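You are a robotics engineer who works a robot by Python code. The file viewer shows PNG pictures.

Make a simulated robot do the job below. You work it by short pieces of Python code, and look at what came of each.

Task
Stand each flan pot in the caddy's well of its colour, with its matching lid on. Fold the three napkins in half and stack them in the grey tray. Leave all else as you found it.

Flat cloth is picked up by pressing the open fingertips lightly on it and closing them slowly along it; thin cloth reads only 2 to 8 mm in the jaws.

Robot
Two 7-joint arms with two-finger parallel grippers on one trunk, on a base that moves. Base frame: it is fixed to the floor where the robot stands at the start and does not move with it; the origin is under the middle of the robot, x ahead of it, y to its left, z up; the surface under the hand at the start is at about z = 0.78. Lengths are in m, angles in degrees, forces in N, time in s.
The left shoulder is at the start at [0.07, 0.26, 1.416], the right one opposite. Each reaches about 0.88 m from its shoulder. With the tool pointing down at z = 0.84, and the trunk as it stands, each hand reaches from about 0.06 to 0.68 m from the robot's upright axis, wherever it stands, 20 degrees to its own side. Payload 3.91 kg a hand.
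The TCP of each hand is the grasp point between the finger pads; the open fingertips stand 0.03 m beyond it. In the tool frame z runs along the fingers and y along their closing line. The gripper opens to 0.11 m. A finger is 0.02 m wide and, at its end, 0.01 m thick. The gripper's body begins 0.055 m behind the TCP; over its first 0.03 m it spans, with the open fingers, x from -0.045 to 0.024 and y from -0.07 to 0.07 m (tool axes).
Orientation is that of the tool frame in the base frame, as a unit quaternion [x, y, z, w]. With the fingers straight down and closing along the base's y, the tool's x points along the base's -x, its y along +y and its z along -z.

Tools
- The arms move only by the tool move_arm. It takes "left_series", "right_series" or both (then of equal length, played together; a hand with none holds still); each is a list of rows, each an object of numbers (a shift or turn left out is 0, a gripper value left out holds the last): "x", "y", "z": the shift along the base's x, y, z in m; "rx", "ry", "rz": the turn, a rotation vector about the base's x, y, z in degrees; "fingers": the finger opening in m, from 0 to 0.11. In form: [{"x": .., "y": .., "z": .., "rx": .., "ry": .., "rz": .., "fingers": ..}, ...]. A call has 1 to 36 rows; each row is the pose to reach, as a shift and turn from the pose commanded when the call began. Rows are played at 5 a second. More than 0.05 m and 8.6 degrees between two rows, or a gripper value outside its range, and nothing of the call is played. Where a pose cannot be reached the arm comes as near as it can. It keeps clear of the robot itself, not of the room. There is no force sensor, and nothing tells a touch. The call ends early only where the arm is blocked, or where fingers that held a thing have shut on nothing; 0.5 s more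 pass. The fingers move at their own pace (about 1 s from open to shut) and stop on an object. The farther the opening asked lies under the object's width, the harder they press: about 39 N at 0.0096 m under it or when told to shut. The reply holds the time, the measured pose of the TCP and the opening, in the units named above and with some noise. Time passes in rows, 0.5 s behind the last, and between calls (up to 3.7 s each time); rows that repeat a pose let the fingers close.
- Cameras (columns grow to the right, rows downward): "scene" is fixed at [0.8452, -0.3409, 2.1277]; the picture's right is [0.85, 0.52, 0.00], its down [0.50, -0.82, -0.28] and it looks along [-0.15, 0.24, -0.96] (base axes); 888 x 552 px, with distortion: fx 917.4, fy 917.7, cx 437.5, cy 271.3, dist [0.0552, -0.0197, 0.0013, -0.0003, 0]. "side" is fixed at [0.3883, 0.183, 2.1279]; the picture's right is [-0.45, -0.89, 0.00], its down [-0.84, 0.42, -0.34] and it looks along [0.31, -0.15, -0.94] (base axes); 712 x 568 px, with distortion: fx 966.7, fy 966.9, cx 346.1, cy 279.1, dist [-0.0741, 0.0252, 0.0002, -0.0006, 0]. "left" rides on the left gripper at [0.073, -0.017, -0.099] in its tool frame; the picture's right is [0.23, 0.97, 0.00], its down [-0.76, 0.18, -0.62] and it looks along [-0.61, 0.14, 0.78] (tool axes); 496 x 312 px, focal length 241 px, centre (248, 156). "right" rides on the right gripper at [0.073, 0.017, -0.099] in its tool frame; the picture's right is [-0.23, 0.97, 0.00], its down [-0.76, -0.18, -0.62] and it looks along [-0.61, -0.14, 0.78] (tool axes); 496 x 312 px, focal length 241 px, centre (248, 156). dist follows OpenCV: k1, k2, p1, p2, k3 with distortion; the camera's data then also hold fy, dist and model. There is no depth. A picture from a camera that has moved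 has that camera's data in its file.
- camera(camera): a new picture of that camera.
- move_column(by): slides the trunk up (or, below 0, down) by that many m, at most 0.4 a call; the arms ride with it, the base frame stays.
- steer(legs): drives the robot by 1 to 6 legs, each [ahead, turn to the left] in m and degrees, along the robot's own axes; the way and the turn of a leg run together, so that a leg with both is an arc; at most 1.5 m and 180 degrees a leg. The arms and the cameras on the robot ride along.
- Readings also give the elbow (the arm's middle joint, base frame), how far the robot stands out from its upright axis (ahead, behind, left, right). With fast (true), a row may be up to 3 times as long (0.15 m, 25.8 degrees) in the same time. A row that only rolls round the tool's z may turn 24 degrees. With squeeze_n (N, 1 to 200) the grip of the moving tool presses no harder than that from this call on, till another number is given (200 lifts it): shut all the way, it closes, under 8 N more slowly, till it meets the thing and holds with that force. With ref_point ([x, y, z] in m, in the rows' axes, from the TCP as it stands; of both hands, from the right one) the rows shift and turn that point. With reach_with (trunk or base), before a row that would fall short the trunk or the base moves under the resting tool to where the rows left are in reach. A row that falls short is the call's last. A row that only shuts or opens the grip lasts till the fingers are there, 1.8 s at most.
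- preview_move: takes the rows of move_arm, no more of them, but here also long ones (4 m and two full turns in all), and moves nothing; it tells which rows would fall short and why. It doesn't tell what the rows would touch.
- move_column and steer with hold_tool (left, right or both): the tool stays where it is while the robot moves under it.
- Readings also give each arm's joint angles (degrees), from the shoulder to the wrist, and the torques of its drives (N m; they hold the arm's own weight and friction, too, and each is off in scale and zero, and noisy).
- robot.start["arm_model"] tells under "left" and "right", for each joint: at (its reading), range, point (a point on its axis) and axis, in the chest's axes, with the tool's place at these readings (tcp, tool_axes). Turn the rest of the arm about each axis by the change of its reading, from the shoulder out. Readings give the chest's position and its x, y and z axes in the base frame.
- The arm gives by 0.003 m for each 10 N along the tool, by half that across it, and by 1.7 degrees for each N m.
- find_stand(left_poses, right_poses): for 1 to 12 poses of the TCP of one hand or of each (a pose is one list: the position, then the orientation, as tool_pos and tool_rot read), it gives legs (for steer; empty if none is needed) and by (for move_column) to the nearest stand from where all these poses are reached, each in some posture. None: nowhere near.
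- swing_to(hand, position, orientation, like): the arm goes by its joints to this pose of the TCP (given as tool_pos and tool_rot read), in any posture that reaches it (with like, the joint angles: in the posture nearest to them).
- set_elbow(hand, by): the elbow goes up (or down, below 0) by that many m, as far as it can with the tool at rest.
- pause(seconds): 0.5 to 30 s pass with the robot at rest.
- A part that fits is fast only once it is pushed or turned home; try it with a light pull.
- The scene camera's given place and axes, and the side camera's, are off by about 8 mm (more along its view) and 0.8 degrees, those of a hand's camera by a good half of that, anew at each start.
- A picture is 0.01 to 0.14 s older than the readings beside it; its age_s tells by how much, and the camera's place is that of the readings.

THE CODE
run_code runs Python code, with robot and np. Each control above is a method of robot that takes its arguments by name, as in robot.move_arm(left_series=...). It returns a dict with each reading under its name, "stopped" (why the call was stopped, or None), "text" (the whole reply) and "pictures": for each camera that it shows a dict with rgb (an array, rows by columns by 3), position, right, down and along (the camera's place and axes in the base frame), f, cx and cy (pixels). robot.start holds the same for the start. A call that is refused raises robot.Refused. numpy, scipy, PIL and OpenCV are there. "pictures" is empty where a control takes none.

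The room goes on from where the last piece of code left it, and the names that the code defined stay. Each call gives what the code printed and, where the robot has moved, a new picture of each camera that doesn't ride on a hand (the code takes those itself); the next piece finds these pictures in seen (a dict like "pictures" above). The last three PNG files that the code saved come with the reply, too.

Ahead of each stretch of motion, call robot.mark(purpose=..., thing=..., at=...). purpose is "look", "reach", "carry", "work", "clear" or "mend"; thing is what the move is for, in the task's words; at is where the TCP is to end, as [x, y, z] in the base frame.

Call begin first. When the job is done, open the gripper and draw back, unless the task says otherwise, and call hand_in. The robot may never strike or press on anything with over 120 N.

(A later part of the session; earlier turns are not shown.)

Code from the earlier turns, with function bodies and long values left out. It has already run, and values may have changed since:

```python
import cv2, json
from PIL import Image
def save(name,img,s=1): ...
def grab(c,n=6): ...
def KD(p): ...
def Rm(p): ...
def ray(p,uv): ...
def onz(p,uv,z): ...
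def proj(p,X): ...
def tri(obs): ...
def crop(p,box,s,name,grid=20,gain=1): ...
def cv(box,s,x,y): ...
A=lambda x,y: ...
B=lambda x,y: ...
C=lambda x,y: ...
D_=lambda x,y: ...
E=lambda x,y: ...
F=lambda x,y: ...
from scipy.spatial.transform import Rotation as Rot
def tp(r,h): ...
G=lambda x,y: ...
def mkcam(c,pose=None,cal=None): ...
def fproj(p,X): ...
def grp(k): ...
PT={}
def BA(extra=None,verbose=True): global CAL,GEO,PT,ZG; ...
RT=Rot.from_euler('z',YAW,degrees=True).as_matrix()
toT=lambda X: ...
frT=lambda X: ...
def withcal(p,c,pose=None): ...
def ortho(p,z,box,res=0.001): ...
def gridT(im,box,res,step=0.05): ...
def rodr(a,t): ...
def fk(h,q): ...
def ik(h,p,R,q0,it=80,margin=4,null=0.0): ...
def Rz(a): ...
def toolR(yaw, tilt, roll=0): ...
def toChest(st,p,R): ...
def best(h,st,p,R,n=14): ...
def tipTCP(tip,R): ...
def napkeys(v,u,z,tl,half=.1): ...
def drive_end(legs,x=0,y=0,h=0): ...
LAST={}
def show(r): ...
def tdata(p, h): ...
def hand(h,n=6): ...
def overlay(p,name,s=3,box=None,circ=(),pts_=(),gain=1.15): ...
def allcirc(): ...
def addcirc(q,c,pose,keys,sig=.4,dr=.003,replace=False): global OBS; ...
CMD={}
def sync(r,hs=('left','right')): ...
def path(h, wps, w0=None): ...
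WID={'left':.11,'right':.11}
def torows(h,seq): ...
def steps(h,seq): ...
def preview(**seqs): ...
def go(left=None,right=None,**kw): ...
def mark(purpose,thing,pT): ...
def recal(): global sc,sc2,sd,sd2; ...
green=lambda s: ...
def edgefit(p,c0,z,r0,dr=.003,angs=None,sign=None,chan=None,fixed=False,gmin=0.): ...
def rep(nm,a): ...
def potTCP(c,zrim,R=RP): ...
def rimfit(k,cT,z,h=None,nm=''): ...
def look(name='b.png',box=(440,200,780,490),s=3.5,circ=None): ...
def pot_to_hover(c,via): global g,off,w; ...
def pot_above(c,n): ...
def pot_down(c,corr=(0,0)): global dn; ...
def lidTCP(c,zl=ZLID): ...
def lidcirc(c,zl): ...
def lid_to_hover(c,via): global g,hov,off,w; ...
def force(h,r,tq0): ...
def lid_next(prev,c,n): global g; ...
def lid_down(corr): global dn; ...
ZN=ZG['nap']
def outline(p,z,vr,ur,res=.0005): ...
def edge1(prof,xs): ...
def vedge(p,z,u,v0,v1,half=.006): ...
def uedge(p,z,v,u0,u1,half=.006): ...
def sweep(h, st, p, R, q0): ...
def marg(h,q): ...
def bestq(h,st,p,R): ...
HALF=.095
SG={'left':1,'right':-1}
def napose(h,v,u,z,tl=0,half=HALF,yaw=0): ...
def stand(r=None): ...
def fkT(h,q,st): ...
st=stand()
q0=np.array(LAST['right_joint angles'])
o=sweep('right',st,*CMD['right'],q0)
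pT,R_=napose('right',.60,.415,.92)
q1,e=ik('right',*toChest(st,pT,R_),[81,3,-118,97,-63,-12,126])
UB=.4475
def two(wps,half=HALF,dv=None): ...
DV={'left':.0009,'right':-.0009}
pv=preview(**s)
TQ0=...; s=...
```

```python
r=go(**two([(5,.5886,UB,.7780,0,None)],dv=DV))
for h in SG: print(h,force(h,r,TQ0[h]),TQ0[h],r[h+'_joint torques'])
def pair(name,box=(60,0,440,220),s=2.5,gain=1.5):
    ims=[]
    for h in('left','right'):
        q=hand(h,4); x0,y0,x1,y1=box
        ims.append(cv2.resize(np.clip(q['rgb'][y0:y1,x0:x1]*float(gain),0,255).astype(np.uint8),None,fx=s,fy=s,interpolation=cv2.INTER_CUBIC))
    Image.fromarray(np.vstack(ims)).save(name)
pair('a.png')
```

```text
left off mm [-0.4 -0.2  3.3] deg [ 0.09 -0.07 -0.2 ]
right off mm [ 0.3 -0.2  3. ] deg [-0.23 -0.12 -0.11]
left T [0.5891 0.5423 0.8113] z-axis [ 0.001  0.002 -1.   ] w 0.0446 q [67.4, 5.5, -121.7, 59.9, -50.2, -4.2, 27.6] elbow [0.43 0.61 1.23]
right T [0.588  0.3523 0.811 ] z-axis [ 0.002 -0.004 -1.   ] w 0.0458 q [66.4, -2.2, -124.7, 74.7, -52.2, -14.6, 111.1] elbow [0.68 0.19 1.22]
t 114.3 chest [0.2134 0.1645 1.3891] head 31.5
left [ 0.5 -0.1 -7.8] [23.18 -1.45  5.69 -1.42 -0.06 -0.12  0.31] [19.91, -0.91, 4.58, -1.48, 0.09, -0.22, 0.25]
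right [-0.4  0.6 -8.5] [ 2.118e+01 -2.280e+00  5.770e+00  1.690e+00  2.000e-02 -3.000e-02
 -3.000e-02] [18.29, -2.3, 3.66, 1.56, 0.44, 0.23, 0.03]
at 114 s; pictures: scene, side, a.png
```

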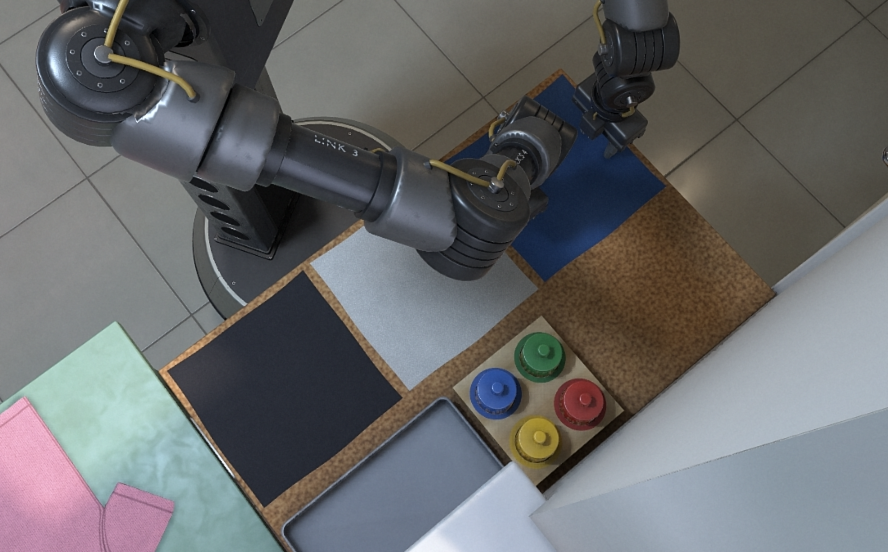

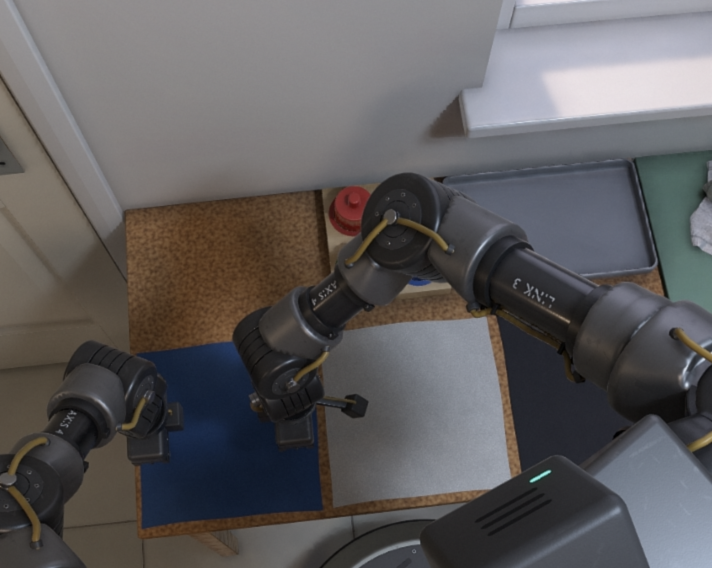

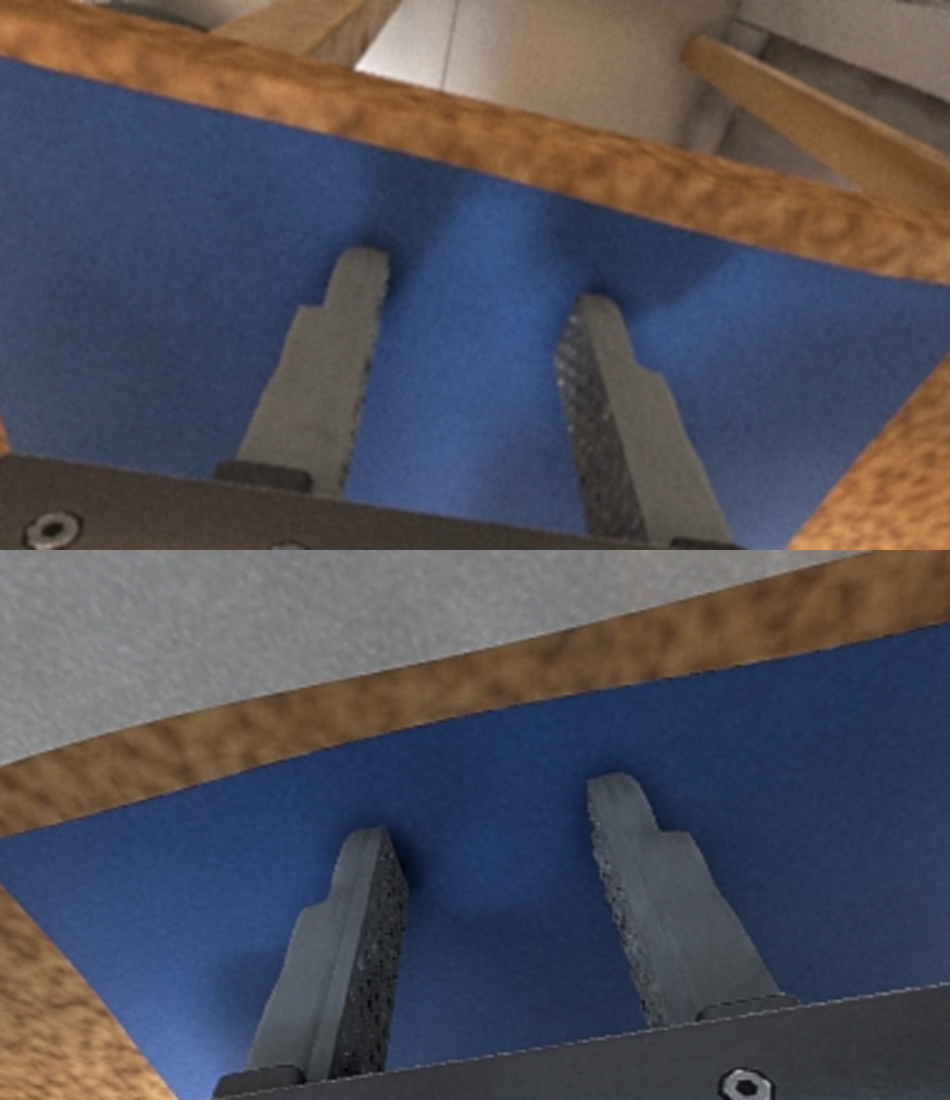

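```python
mark('work','blue napkin',CMD['left'][0])
ws=[.041,.036,.031,.026,.021,.016,.011,.006,0.]
def closing(dz=.0007): return {h:[(CMD[h][0]+[0,0,dz*min(1,(i+1)/3)],CMD[h][1],w_) for i,w_ in enumerate(ws)] for h in SG}
r=go(**closing(),squeeze_n=30)
for h in SG: print(h,force(h,r,TQ0[h]))
pair('a.png')
```

```text
left off mm [-0.1 -0.1  2.8] deg [ 0.16  0.03 -0.11]
right off mm [-1.   0.   2.6] deg [-0.16 -0.03 -0.36]
STOPPED stopped in row 3 (left hand): the held thing left the tool; the commanded pose is now the measured one
left T [0.5894 0.5424 0.8115] z-axis [-0.     0.003 -1.   ] w 0.0286 q [67.5, 5.7, -121.5, 60.4, -50.4, -4.5, 27.9] elbow [0.42 0.61 1.23]
right T [0.5867 0.3525 0.8113] z-axis [ 0.    -0.003 -1.   ] w 0.0308 q [66.4, -2.2, -124.4, 75.2, -52.4, -14.8, 111.5] elbow [0.68 0.19 1.22]
t 116.5 chest [0.2147 0.1654 1.3887] head 31.5
t: 116.5
left_tool_pos: [0.7394, 0.3081, 0.8115]
left_tool_rot: [0.82, 0.573, 0.001, -0.001]
left_gripper_width: 0.0286
left_joint angles: [67.5, 5.7, -121.5, 60.4, -50.4, -4.5, 27.9]
left_joint torques: [21.7, -2.15, 5.14, -1.78, 0.01, -0.04, 0.22]
left_elbow: [0.609, 0.431, 1.229]
right_tool_pos: [0.6719, 0.1306, 0.8113]
right_tool_rot: [-0.571, 0.821, -0.001, -0.001]
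right_gripper_width: 0.0308
right_joint angles: [66.4, -2.2, -124.4, 75.2, -52.4, -14.8, 111.5]
right_joint torques: [20.51, -2.61, 4.8, 1.08, 0.2, 0.0, -0.13]
right_elbow: [0.703, -0.052, 1.222]
left joints allow a turn about the tool's z of: [210.0, -300.0]
right joints allow a turn about the tool's z of: [220.0, -290.0]
trunk travel left (down, up): [-0.899, 0.041]
robot x, y, heading: [0.2564, 0.0787, 11.5]
stands out: [0.58, 0.28, 0.36, 0.33]
chest position: [0.2583, 0.082, 1.3887]
chest axes: [[0.9795, 0.2014, -0.0001], [-0.2014, 0.9795, 0.0], [0.0001, 0.0001, 1.0]]
stopped in row 3 (left hand): the held thing left the tool; the commanded pose is now the measured one
Traceback (most recent call last):
  File "code43", line 5, in <module>
    r=go(**closing(),squeeze_n=30)
  File "code13", line 58, in go
    if r['stopped']: print(r['text']); sync(r,seqs); raise RuntimeError('stopped')
                                                     ^^^^^^^^^^^^^^^^^^^^^^^^^^^^^
RuntimeError: stopped
at 117 s; pictures: scene, side
```

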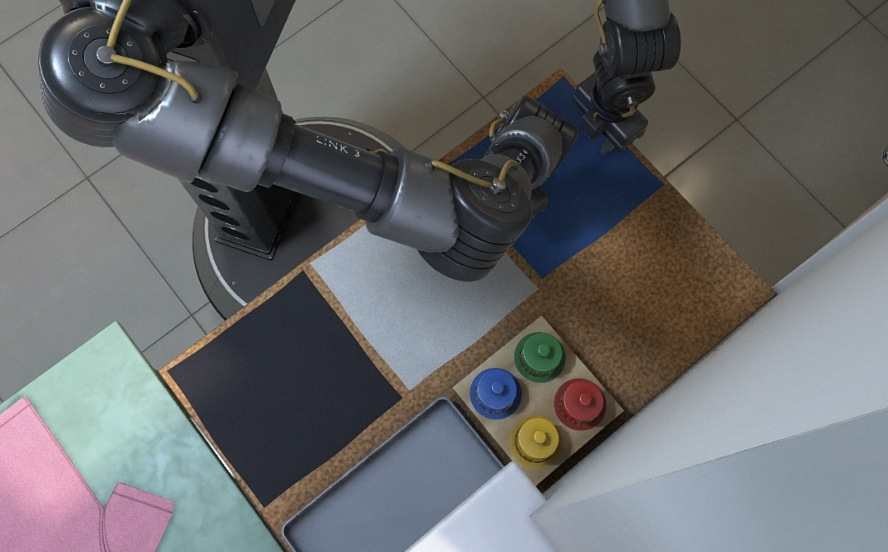

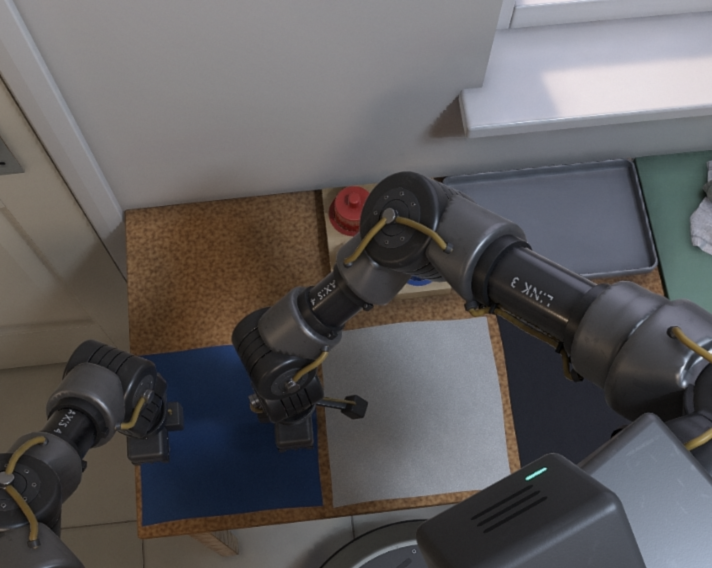

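```python
for h in SG: print(h,force(h,LAST,TQ0[h]))
pair('a.png')
```

```text
left [ 0.9 -1.1 -4.6]
right [ 1.   0.8 -4.2]
at 117 s; pictures: a.png
```

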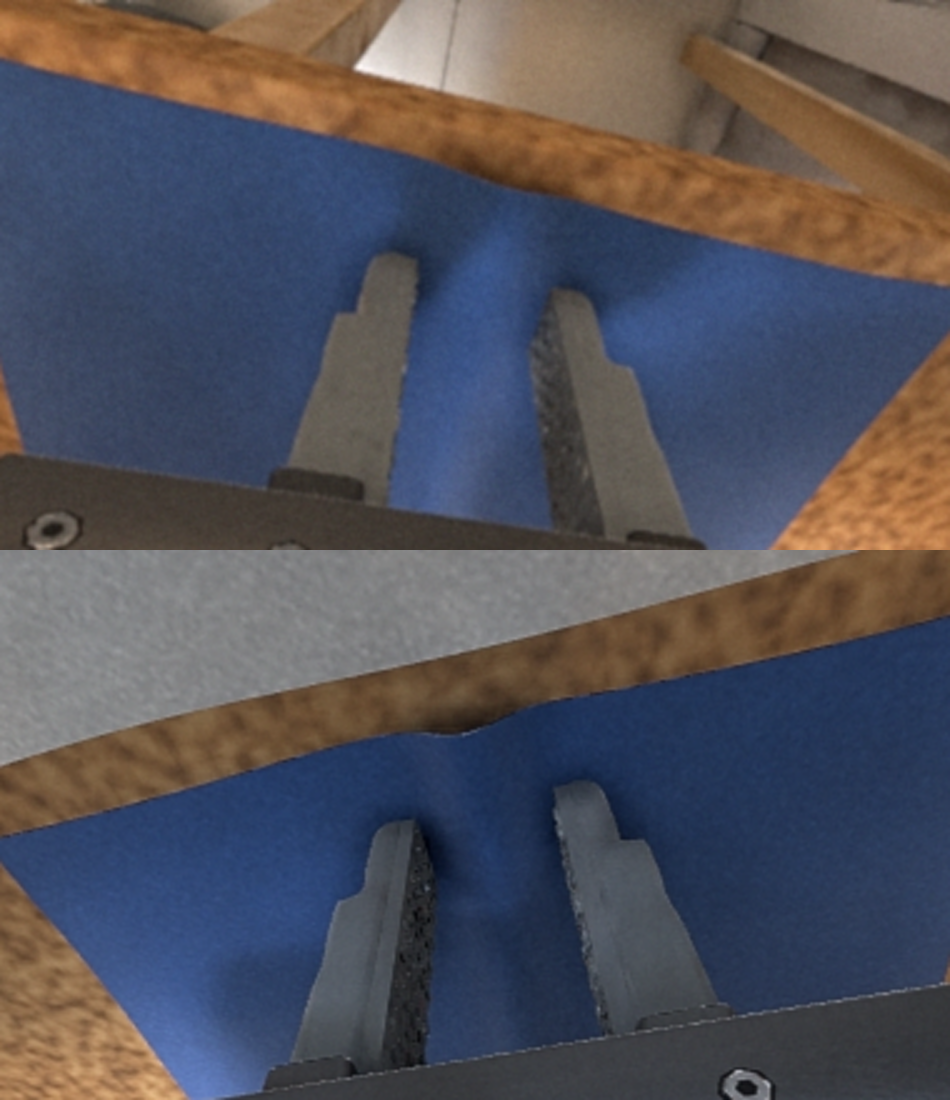

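```python
ws=[.024,.019,.014,.009,.004,0.]
s={h:[(CMD[h][0]+[0,0,-.0018],CMD[h][1],w_) for w_ in ws] for h in SG}
try: r=go(**s)
except RuntimeError: pass
for h in SG: print(h,force(h,LAST,TQ0[h]))
pair('a.png')
```

```text
left off mm [ 0.2 -0.   1.6] deg [-0.09  0.07  0.16]
right off mm [0.1 0.4 1.5] deg [ 0.09 -0.07  0.16]
left T [0.5897 0.5424 0.8113] z-axis [-0.002  0.001 -1.   ] w 0.0018 q [67.4, 5.5, -121.6, 59.7, -50.5, -4.0, 27.7] elbow [0.43 0.61 1.23]
right T [0.5868 0.353  0.811 ] z-axis [ 0.002 -0.001 -1.   ] w 0.0018 q [66.3, -2.2, -124.4, 74.9, -52.3, -14.9, 111.3] elbow [0.68 0.19 1.22]
t 119.0 chest [0.2139 0.1647 1.3889] head 31.5
left [  2.3  -2.2 -10.2]
right [-0.3  1.  -7.3]
at 119 s; pictures: scene, side, a.png
```

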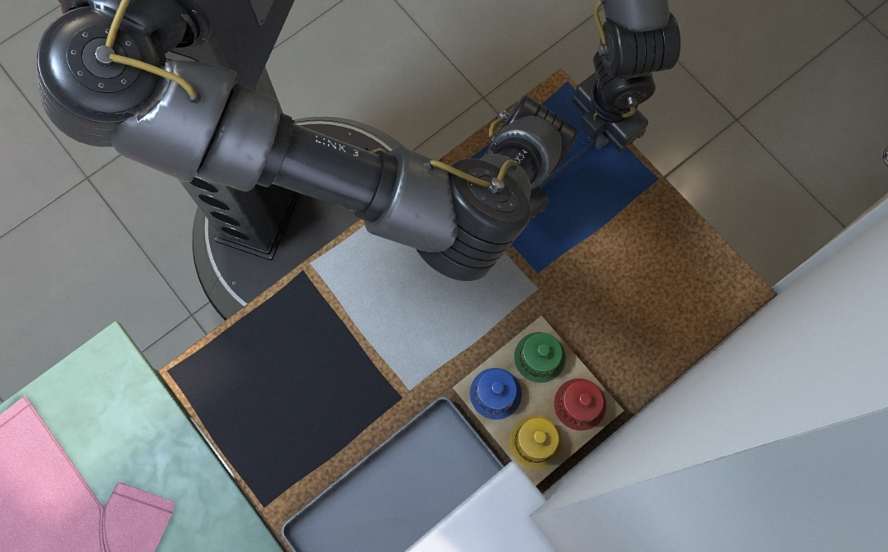

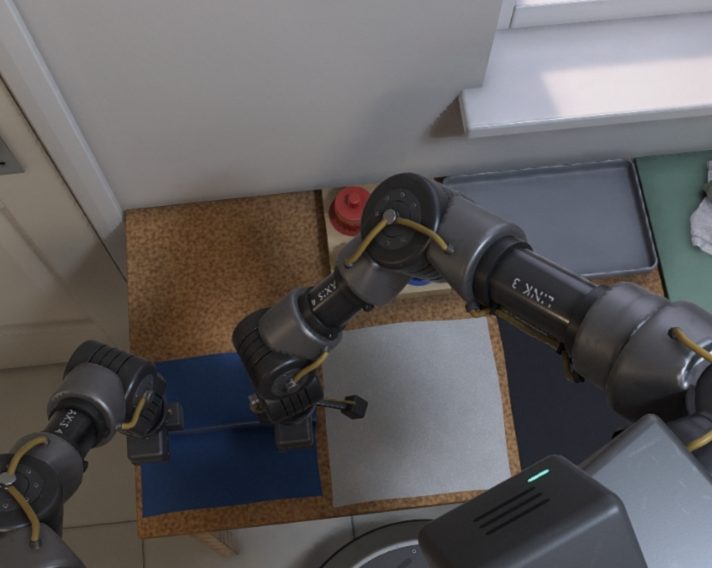

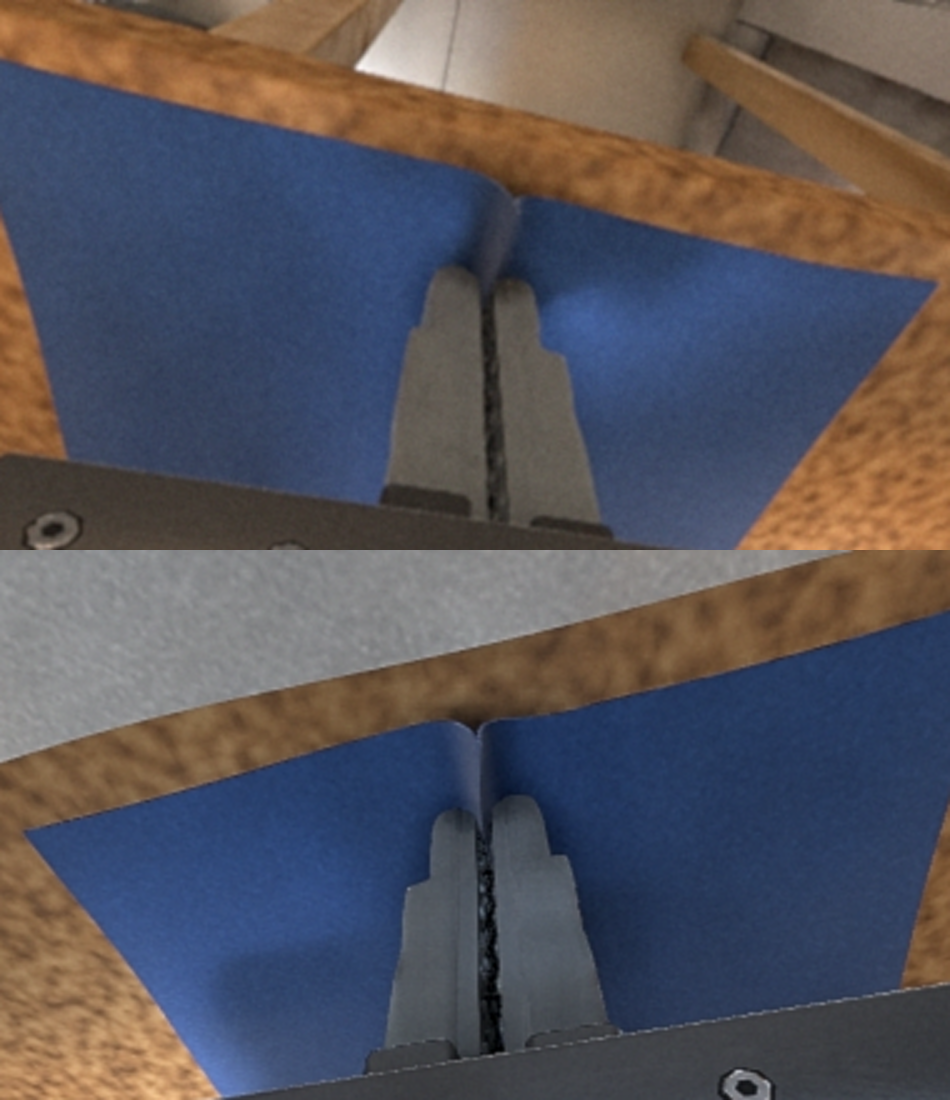

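```python
sdn=withcal(grab('side',4),'side')
print('near',[round(vedge(sdn,ZN,UB+d,.47,.50),4) for d in(.115,.095,.05,0,-.05,-.095,-.115)])
print('far ',[round(vedge(sdn,ZN,UB+d,.68,.712),4) for d in(.115,.095,.05,0,-.05,-.095,-.115)])
mark('work','blue napkin',napose('left',.589,UB,.915)[0])
s=two([(12,.5886,UB,.915,0,0.)],dv={'left':.001,'right':-.0016})
for h in s: s[h]=[(p,R,0.) for p,R,w_ in s[h]]
pv=preview(**s)
r=go(**s)
pair('a.png',(0,0,496,230),2.2)
```

```text
near [np.float64(0.4785), np.float64(0.4805), np.float64(0.4815), np.float64(0.4815), np.float64(0.483), np.float64(0.482), np.float64(0.4815)]
far  [np.float64(0.701), np.float64(0.6975), np.float64(0.699), np.float64(0.7005), np.float64(0.6875), np.float64(0.6895), np.float64(0.683)]
steps {'left': (np.float64(0.0168), np.float64(0.0)), 'right': (np.float64(0.0168), np.float64(0.0))}
every row is in reach
left off mm [-0.5  0.8 -0.9] deg [-0.03  0.16  0.05]
right off mm [ 0.8  0.8 -1.2] deg [-0.   -0.    0.21]
left T [0.5891 0.5433 0.9441] z-axis [-0.003 -0.    -1.   ] w 0.0018 q [81.5, 12.7, -114.8, 83.7, -62.7, -5.3, 39.9] elbow [0.42 0.66 1.32]
right T [0.5878 0.3533 0.9438] z-axis [ 0.  0. -1.] w 0.0018 q [80.0, 2.0, -115.4, 97.0, -65.5, -12.9, 125.8] elbow [0.72 0.19 1.31]
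t 122.6 chest [0.2148 0.1654 1.3888] head 31.5
at 123 s; pictures: scene, side, a.png
```

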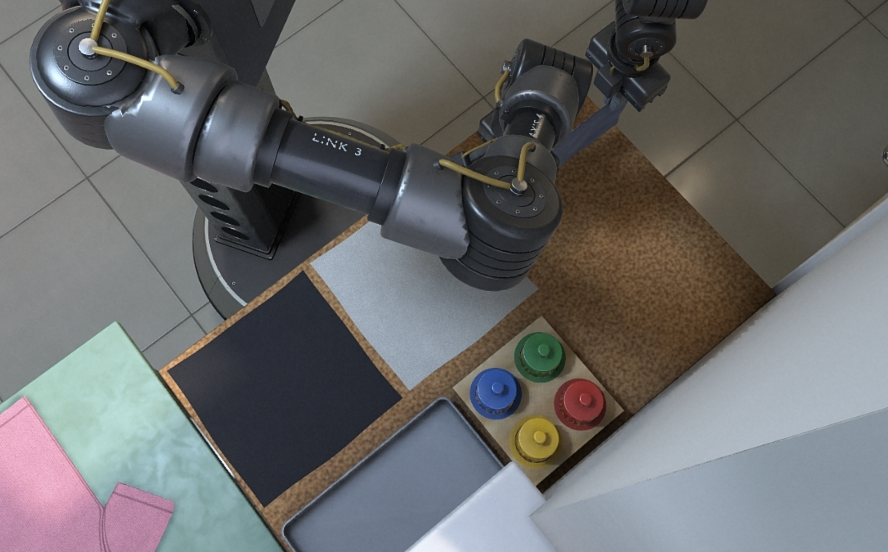

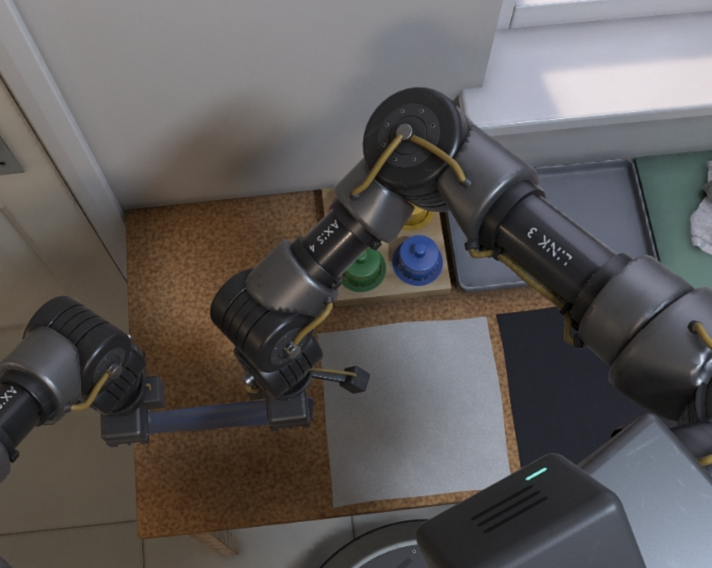

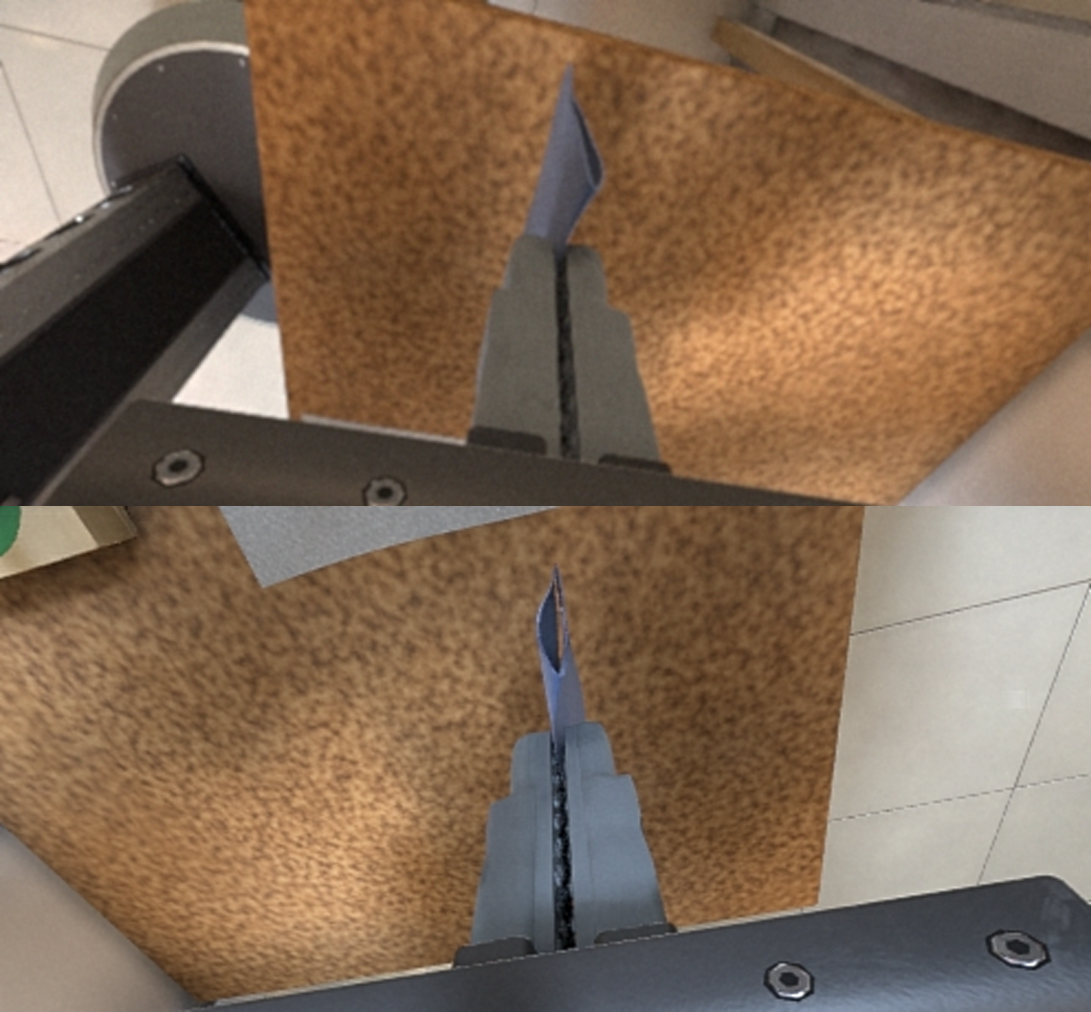

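```python
def rotabout(p,R,a,st=None):
    st=st or stand(); o=np.array([st[0],st[1],0]); return o+Rz(a)@(p-o),Rz(a)@R
def twoR(wps,a,half=HALF):
    # the same, for poses as they will be after the base has turned by -a
    return {h:path(h,[(n,*rotabout(*napose(h,v,u,z,tl,half),a),w) for n,v,u,z,tl,w in wps]) for h in SG}
def arcmove(n,tipc,yaw,tl,half=HALF):
    # rigid move of the held fold line: centre, yaw and tilt interpolated
    tips={h:CMD[h][0]+.03*CMD[h][1][:,2] for h in SG}; c0=(tips['left']+tips['right'])/2; d=tips['left']-tips['right']
    y0=np.degrees(np.arctan2(-d[0],d[1])); t0=np.degrees(np.arccos(np.clip(-CMD['left'][1][2,2],-1,1))); out={h:[] for h in SG}
    for i in range(1,n+1):
        a=i/n; a=a*a*(3-2*a); c=c0+(np.array(tipc)-c0)*a
        for h in SG: out[h].append((*napose(h,*c,t0+(tl-t0)*a,half,y0+(yaw-y0)*a),0.))
    return out
TURN=44.
cA,_=rotabout(np.array([.645,.05,.925]),np.eye(3),TURN); print(cA)
sA=arcmove(10,cA,TURN,12)
rest=[(1,.72,0,.925,30,0),(1,.80,-.0535,.925,45,0),(1,.895,-.0535,.905,55,0),(1,.85,-.0535,.84,51,0),(1,.806,-.0535,.798,47,0),(1,.77,-.0535,.84,45,0),(1,.66,.08,.86,20,0),(1,.589,.184,.83,0,0),(1,.589,.184,.778,0,0),(1,.589,.184,.92,0,0)]
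sB={h:[(*rotabout(*napose(h,v,u,z,tl),TURN),0.) for n,v,u,z,tl,w_ in rest] for h in SG}
print({h:steps(h,sA[h]) for h in SG})
pv=preview(**{h:sA[h]+sB[h] for h in SG})
```

```text
[0.60443818 0.38125962 0.925     ]
{'left': (np.float64(0.0173), np.float64(6.9)), 'right': (np.float64(0.014), np.float64(6.9))}
steps {'left': (np.float64(0.1684), np.float64(25.0)), 'right': (np.float64(0.1684), np.float64(25.0))}
every row is in reach
at 123 s; pictures: scene, side
```

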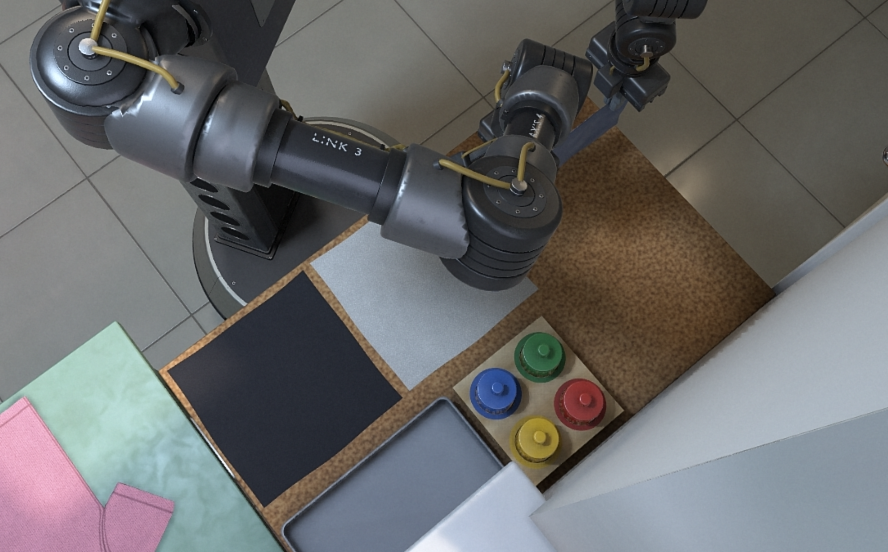

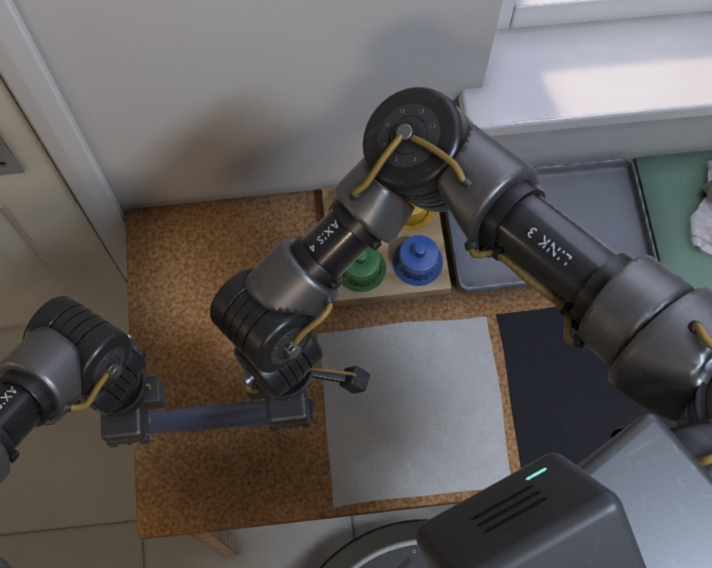

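```python
mark('carry','blue napkin',napose('left',.806,-.0535,.798,47)[0])
go(**sA)
r=robot.steer(legs=[[0,-TURN]]); show(r); sync(r)
pair('a.png',(0,0,496,230),2.2)
```

```text
left off mm [ 0.4  0.7 -1.1] deg [ 0.02 -0.02  0.12]
right off mm [ 1.2  0.4 -1. ] deg [0.05 0.08 0.23]
left T [0.5344 0.446  0.9532] z-axis [ 0.15   0.145 -0.978] w 0.0018 q [81.0, 3.8, -117.8, 107.1, -70.7, -27.6, 116.4] elbow [0.46 0.62 1.31]
right T [0.6671 0.309  0.9533] z-axis [ 0.148  0.146 -0.978] w 0.0018 q [86.9, 12.5, -126.0, 106.8, -52.7, -24.5, 77.9] elbow [0.76 0.13 1.35]
t 125.0 chest [0.2149 0.1651 1.3889] head 31.5
left T [0.6391 0.1437 0.9533] z-axis [ 0.208  0.002 -0.978] w 0.0018 q [80.9, 3.7, -117.7, 107.1, -70.9, -27.5, 116.5] elbow [0.7  0.32 1.31]
right T [ 0.6391 -0.0467  0.9539] z-axis [ 0.205  0.002 -0.979] w 0.0018 q [86.9, 12.4, -125.9, 106.9, -52.9, -24.5, 78.0] elbow [ 0.58 -0.24  1.35]
t 127.9 chest [0.2146 0.1646 1.3889] head -12.5
at 128 s; pictures: scene, side, a.png
```

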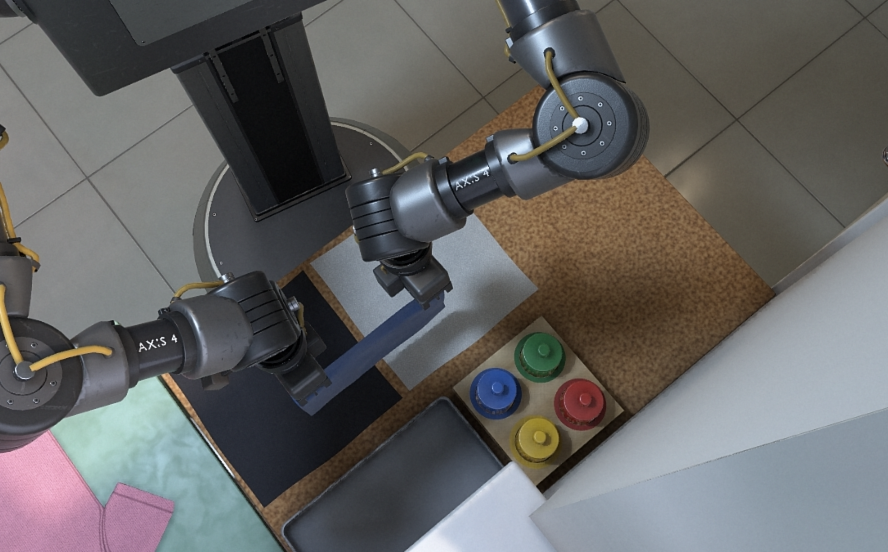

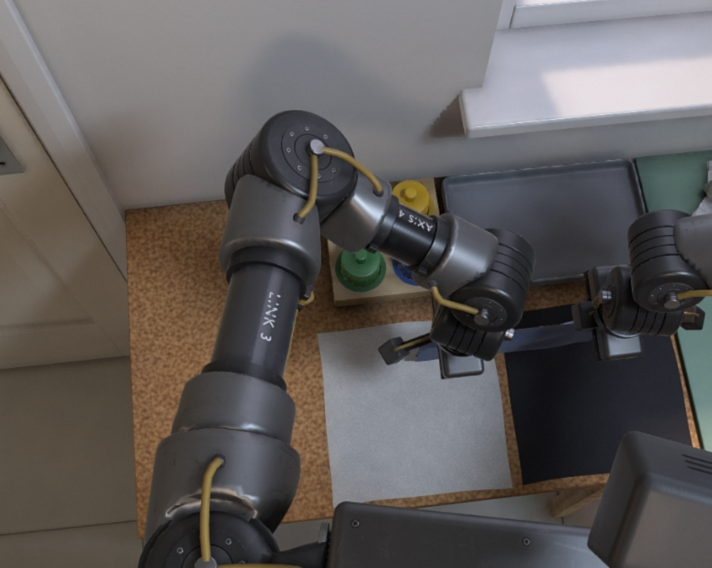

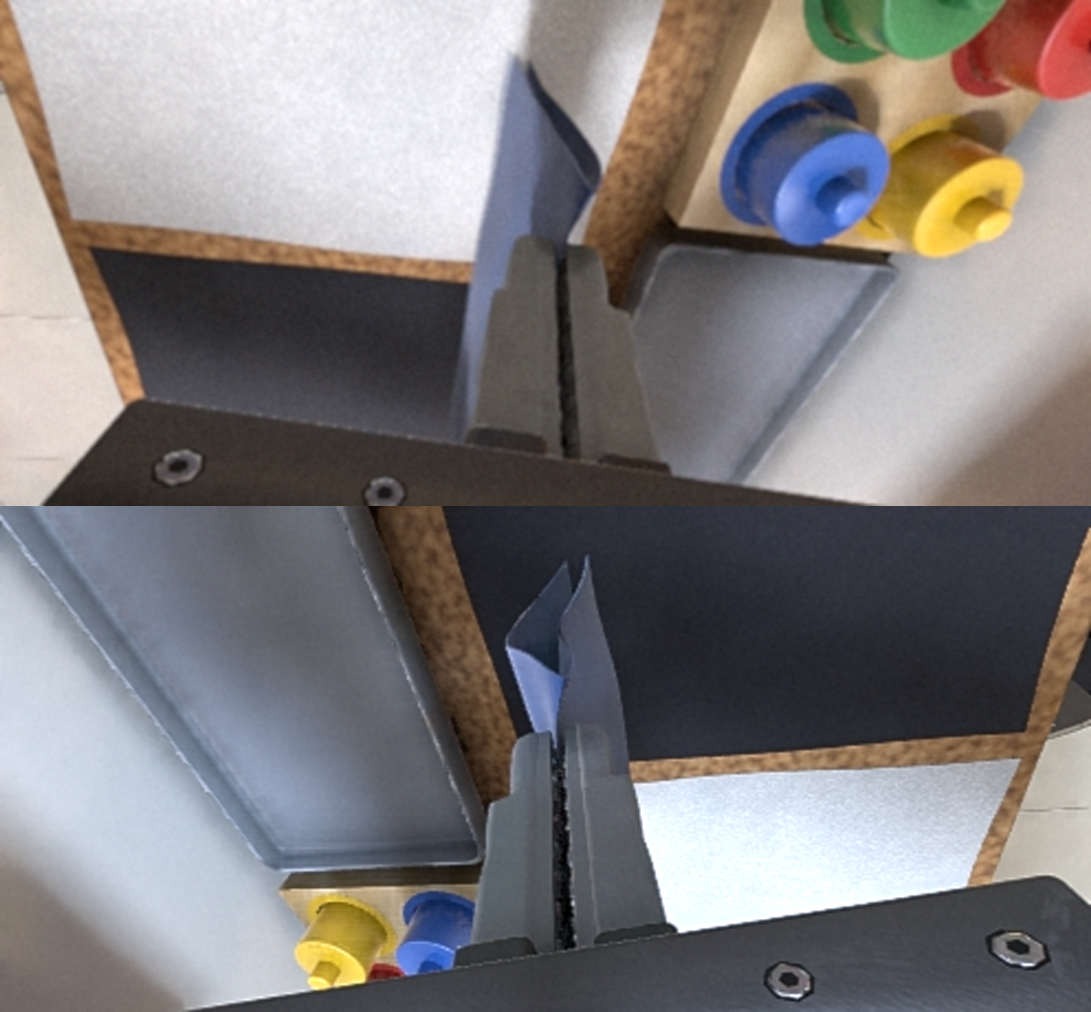

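```python
UT=-.0535
def hold(s):
    return {h:[(p,R,0.) for p,R,w_ in s[h]] for h in s}
s=hold(two([(6,.70,-.03,.925,28,0),(6,.80,UT,.925,45,0),(8,.892,UT,.905,55,0)]))
lay=[(1,.85,UT,.84,51,0),(1,.806,UT,.798,47,0)]
pv=preview(**{h:s[h]+[(*napose(h,v,u,z,tl),0.) for n,v,u,z,tl,w_ in lay] for h in SG}); print({h:steps(h,s[h]) for h in SG})
if 'short' not in pv['text']:
    go(**s); pair('a.png',(0,0,496,230),2.2)
    sdn=withcal(grab('side',4),'side'); crop(sdn,(400,120,712,340),4,'b.png',gain=1.4)
```

```text
steps {'left': (np.float64(0.0753), np.float64(4.0)), 'right': (np.float64(0.0753), np.float64(4.0))}
every row is in reach
{'left': (np.float64(0.0206), np.float64(3.5)), 'right': (np.float64(0.0205), np.float64(3.5))}
left off mm [ 0.3  0.5 -0.3] deg [-0.18  0.18  0.01]
right off mm [0.6 0.7 0.1] deg [-0.21  0.14  0.06]
left T [0.8678 0.042  0.9219] z-axis [ 0.817 -0.002 -0.576] w 0.0018 q [68.5, -9.5, -121.9, 52.3, -41.2, -54.6, 72.8] elbow [0.65 0.24 1.24]
right T [ 0.868  -0.1478  0.9223] z-axis [ 0.818 -0.001 -0.576] w 0.0018 q [69.7, 20.1, -124.1, 68.4, 4.0, -34.6, 21.9] elbow [ 0.53 -0.28  1.25]
t 132.7 chest [0.2149 0.1654 1.3897] head -12.5
at 133 s; pictures: scene, side, a.png, b.png
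```

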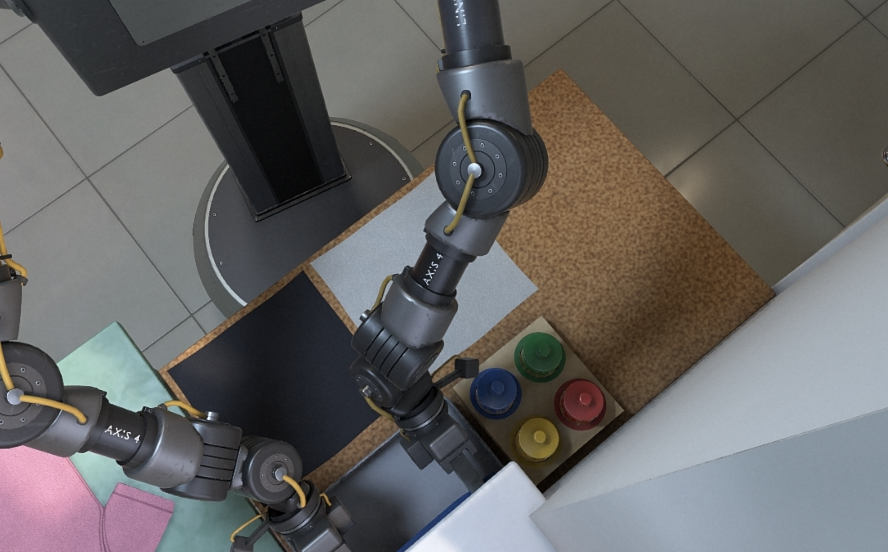

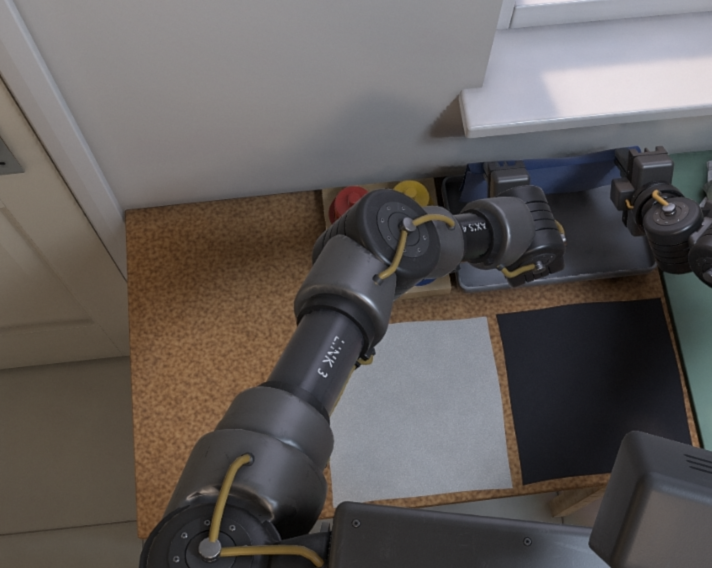

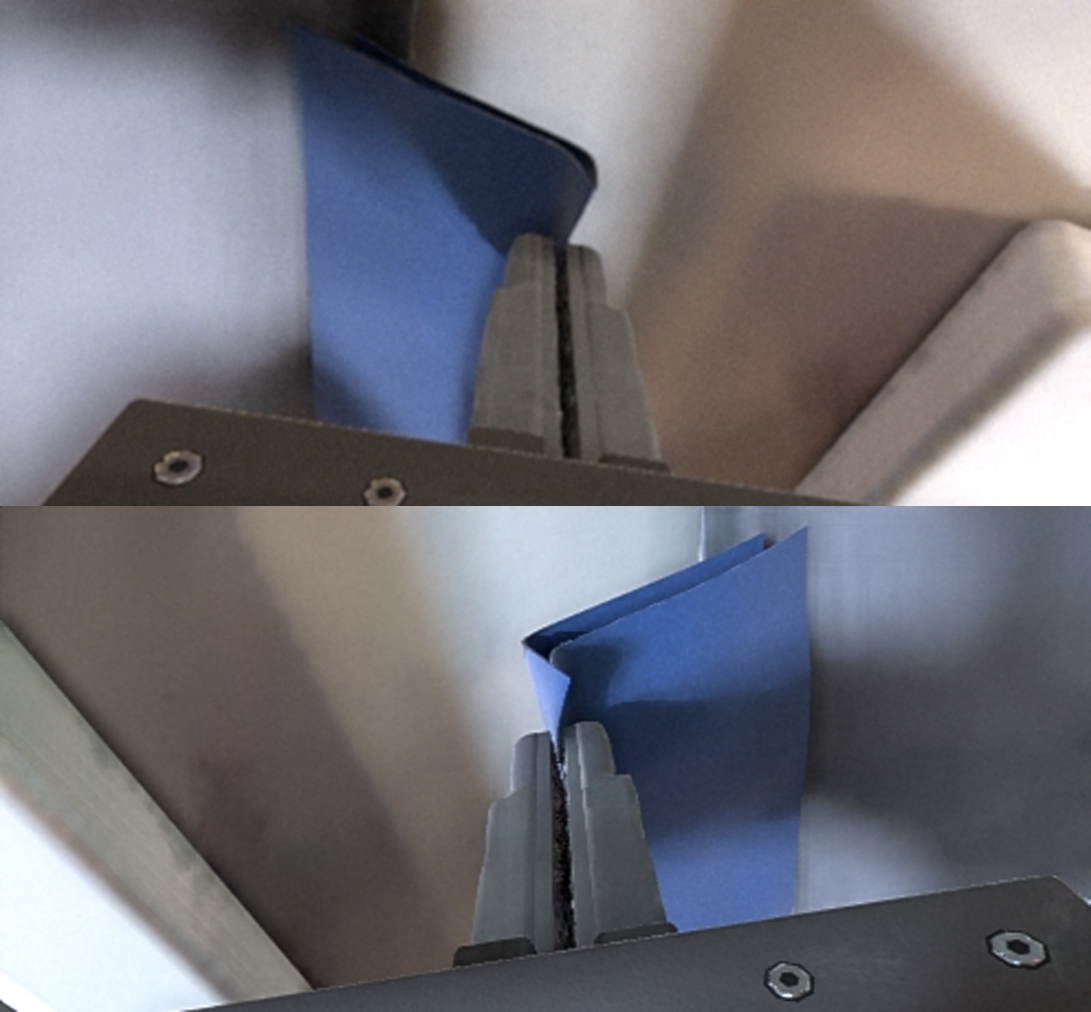

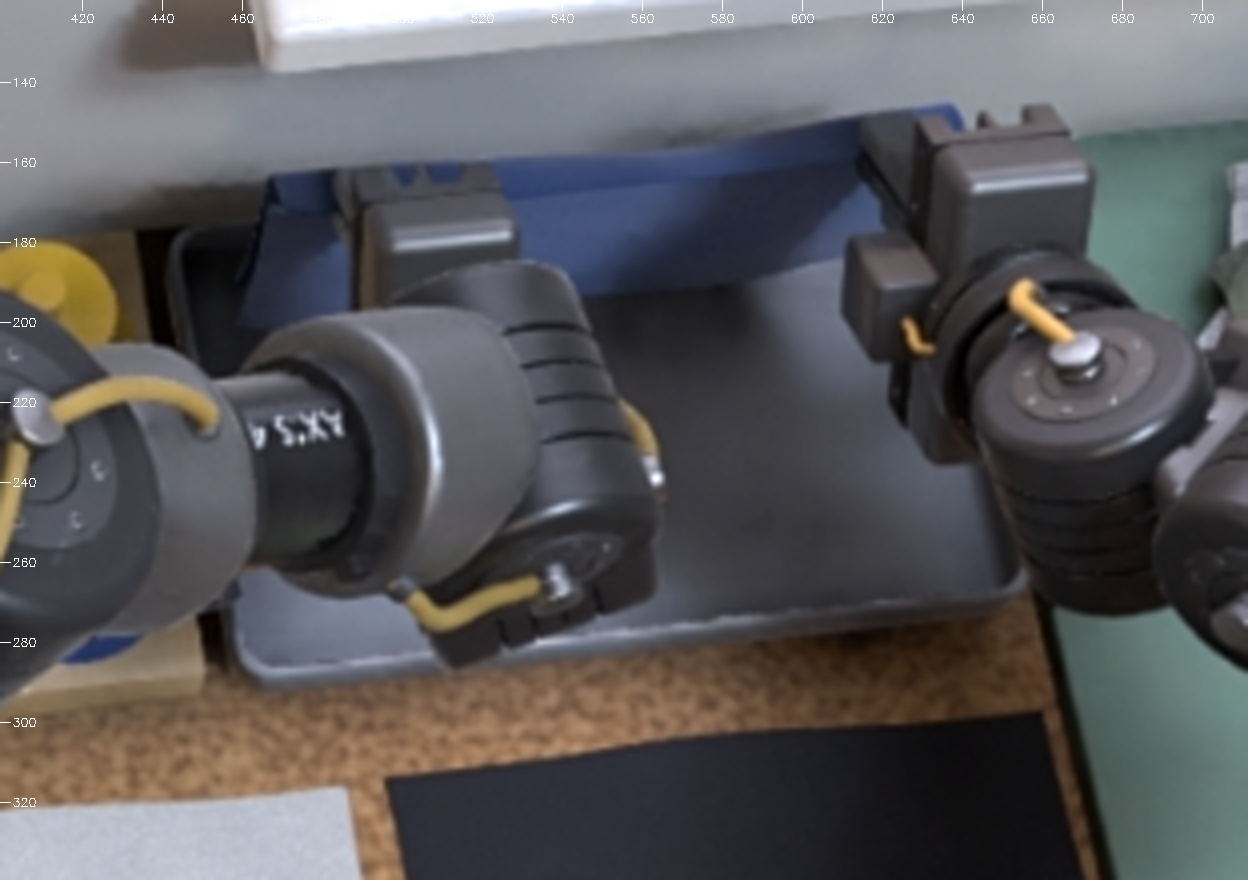

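```python
HL,HR=hand('left'),hand('right')
def onu(p,uv,u):
    d=toT(ray(p,uv)[0]); o=toT(p['position']); return o+d*(u-o[1])/d[1]
PL=lambda x,y:np.array([x,y])/2.2-.5
PR=lambda x,y:np.array([x,y-506])/2.2-.5
X,e=tri([(HL,PL(290,22)),(sdn,cv((400,120),4,238,328))]); print('left near corner',toT(X).round(4),e)
for nm,p,uv,u in(('L near',HL,PL(290,22),.072),('L far',HL,PL(350,35),.072),('L bend',HL,PL(596,178),.072),('R near',HR,PR(807,525),-.179),('R far',HR,PR(765,533),-.179),('R bend',HR,PR(523,643),-.179),('R apex',HR,PR(569,680),-.179)):
    print(nm,onu(p,uv,u).round(4))
print('mid bottom',toT(onz(sdn,cv((400,120),4,650,292),.80)).round(4))
```

```text
left near corner [0.8964 0.0724 0.7894] [array([ 0.1, -0.8]), array([0.3, 0.1])]
L near [0.896  0.072  0.7897]
L far [0.9086 0.072  0.8028]
L bend [0.8895 0.072  0.9122]
R near [ 0.8881 -0.179   0.8124]
R far [ 0.897  -0.179   0.8192]
R bend [ 0.8999 -0.179   0.9054]
R apex [ 0.8693 -0.179   0.9142]
mid bottom [ 0.8895 -0.0838  0.8   ]
at 133 s; pictures: none, as the robot has not moved
```

```python
s=hold(two([(3,.908,UT,.903,57,0),(5,.873,UT,.876,55,0),(11,.797,UT,.801,46,0)]))
pv=preview(**s)
if 'short' not in pv['text']:
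    go(**s); pair('a.png',(0,0,496,230),2.2)
    sdn=withcal(grab('side',4),'side'); crop(sdn,(400,120,712,340),4,'b.png',gain=1.4)
```

```text
steps {'left': (np.float64(0.0123), np.float64(1.1)), 'right': (np.float64(0.0123), np.float64(1.1))}
every row is in reach
left off mm [-0.3  0.1 -0.3] deg [ 0.12 -0.07 -0.05]
right off mm [ 0.4  0.5 -0.1] deg [-0.01 -0.25 -0.1 ]
left T [0.7751 0.0416 0.8215] z-axis [ 0.72   0.001 -0.694] w 0.0018 q [56.5, -11.4, -121.1, 48.8, -36.7, -55.3, 69.3] elbow [0.61 0.24 1.17]
right T [ 0.7758 -0.148   0.8217] z-axis [ 0.722 -0.001 -0.692] w 0.0018 q [59.3, 22.3, -123.9, 69.5, 6.3, -35.7, 18.3] elbow [ 0.49 -0.29  1.19]
t 137.4 chest [0.2149 0.165  1.3896] head -12.5
at 137 s; pictures: scene, side, a.png, b.png
```

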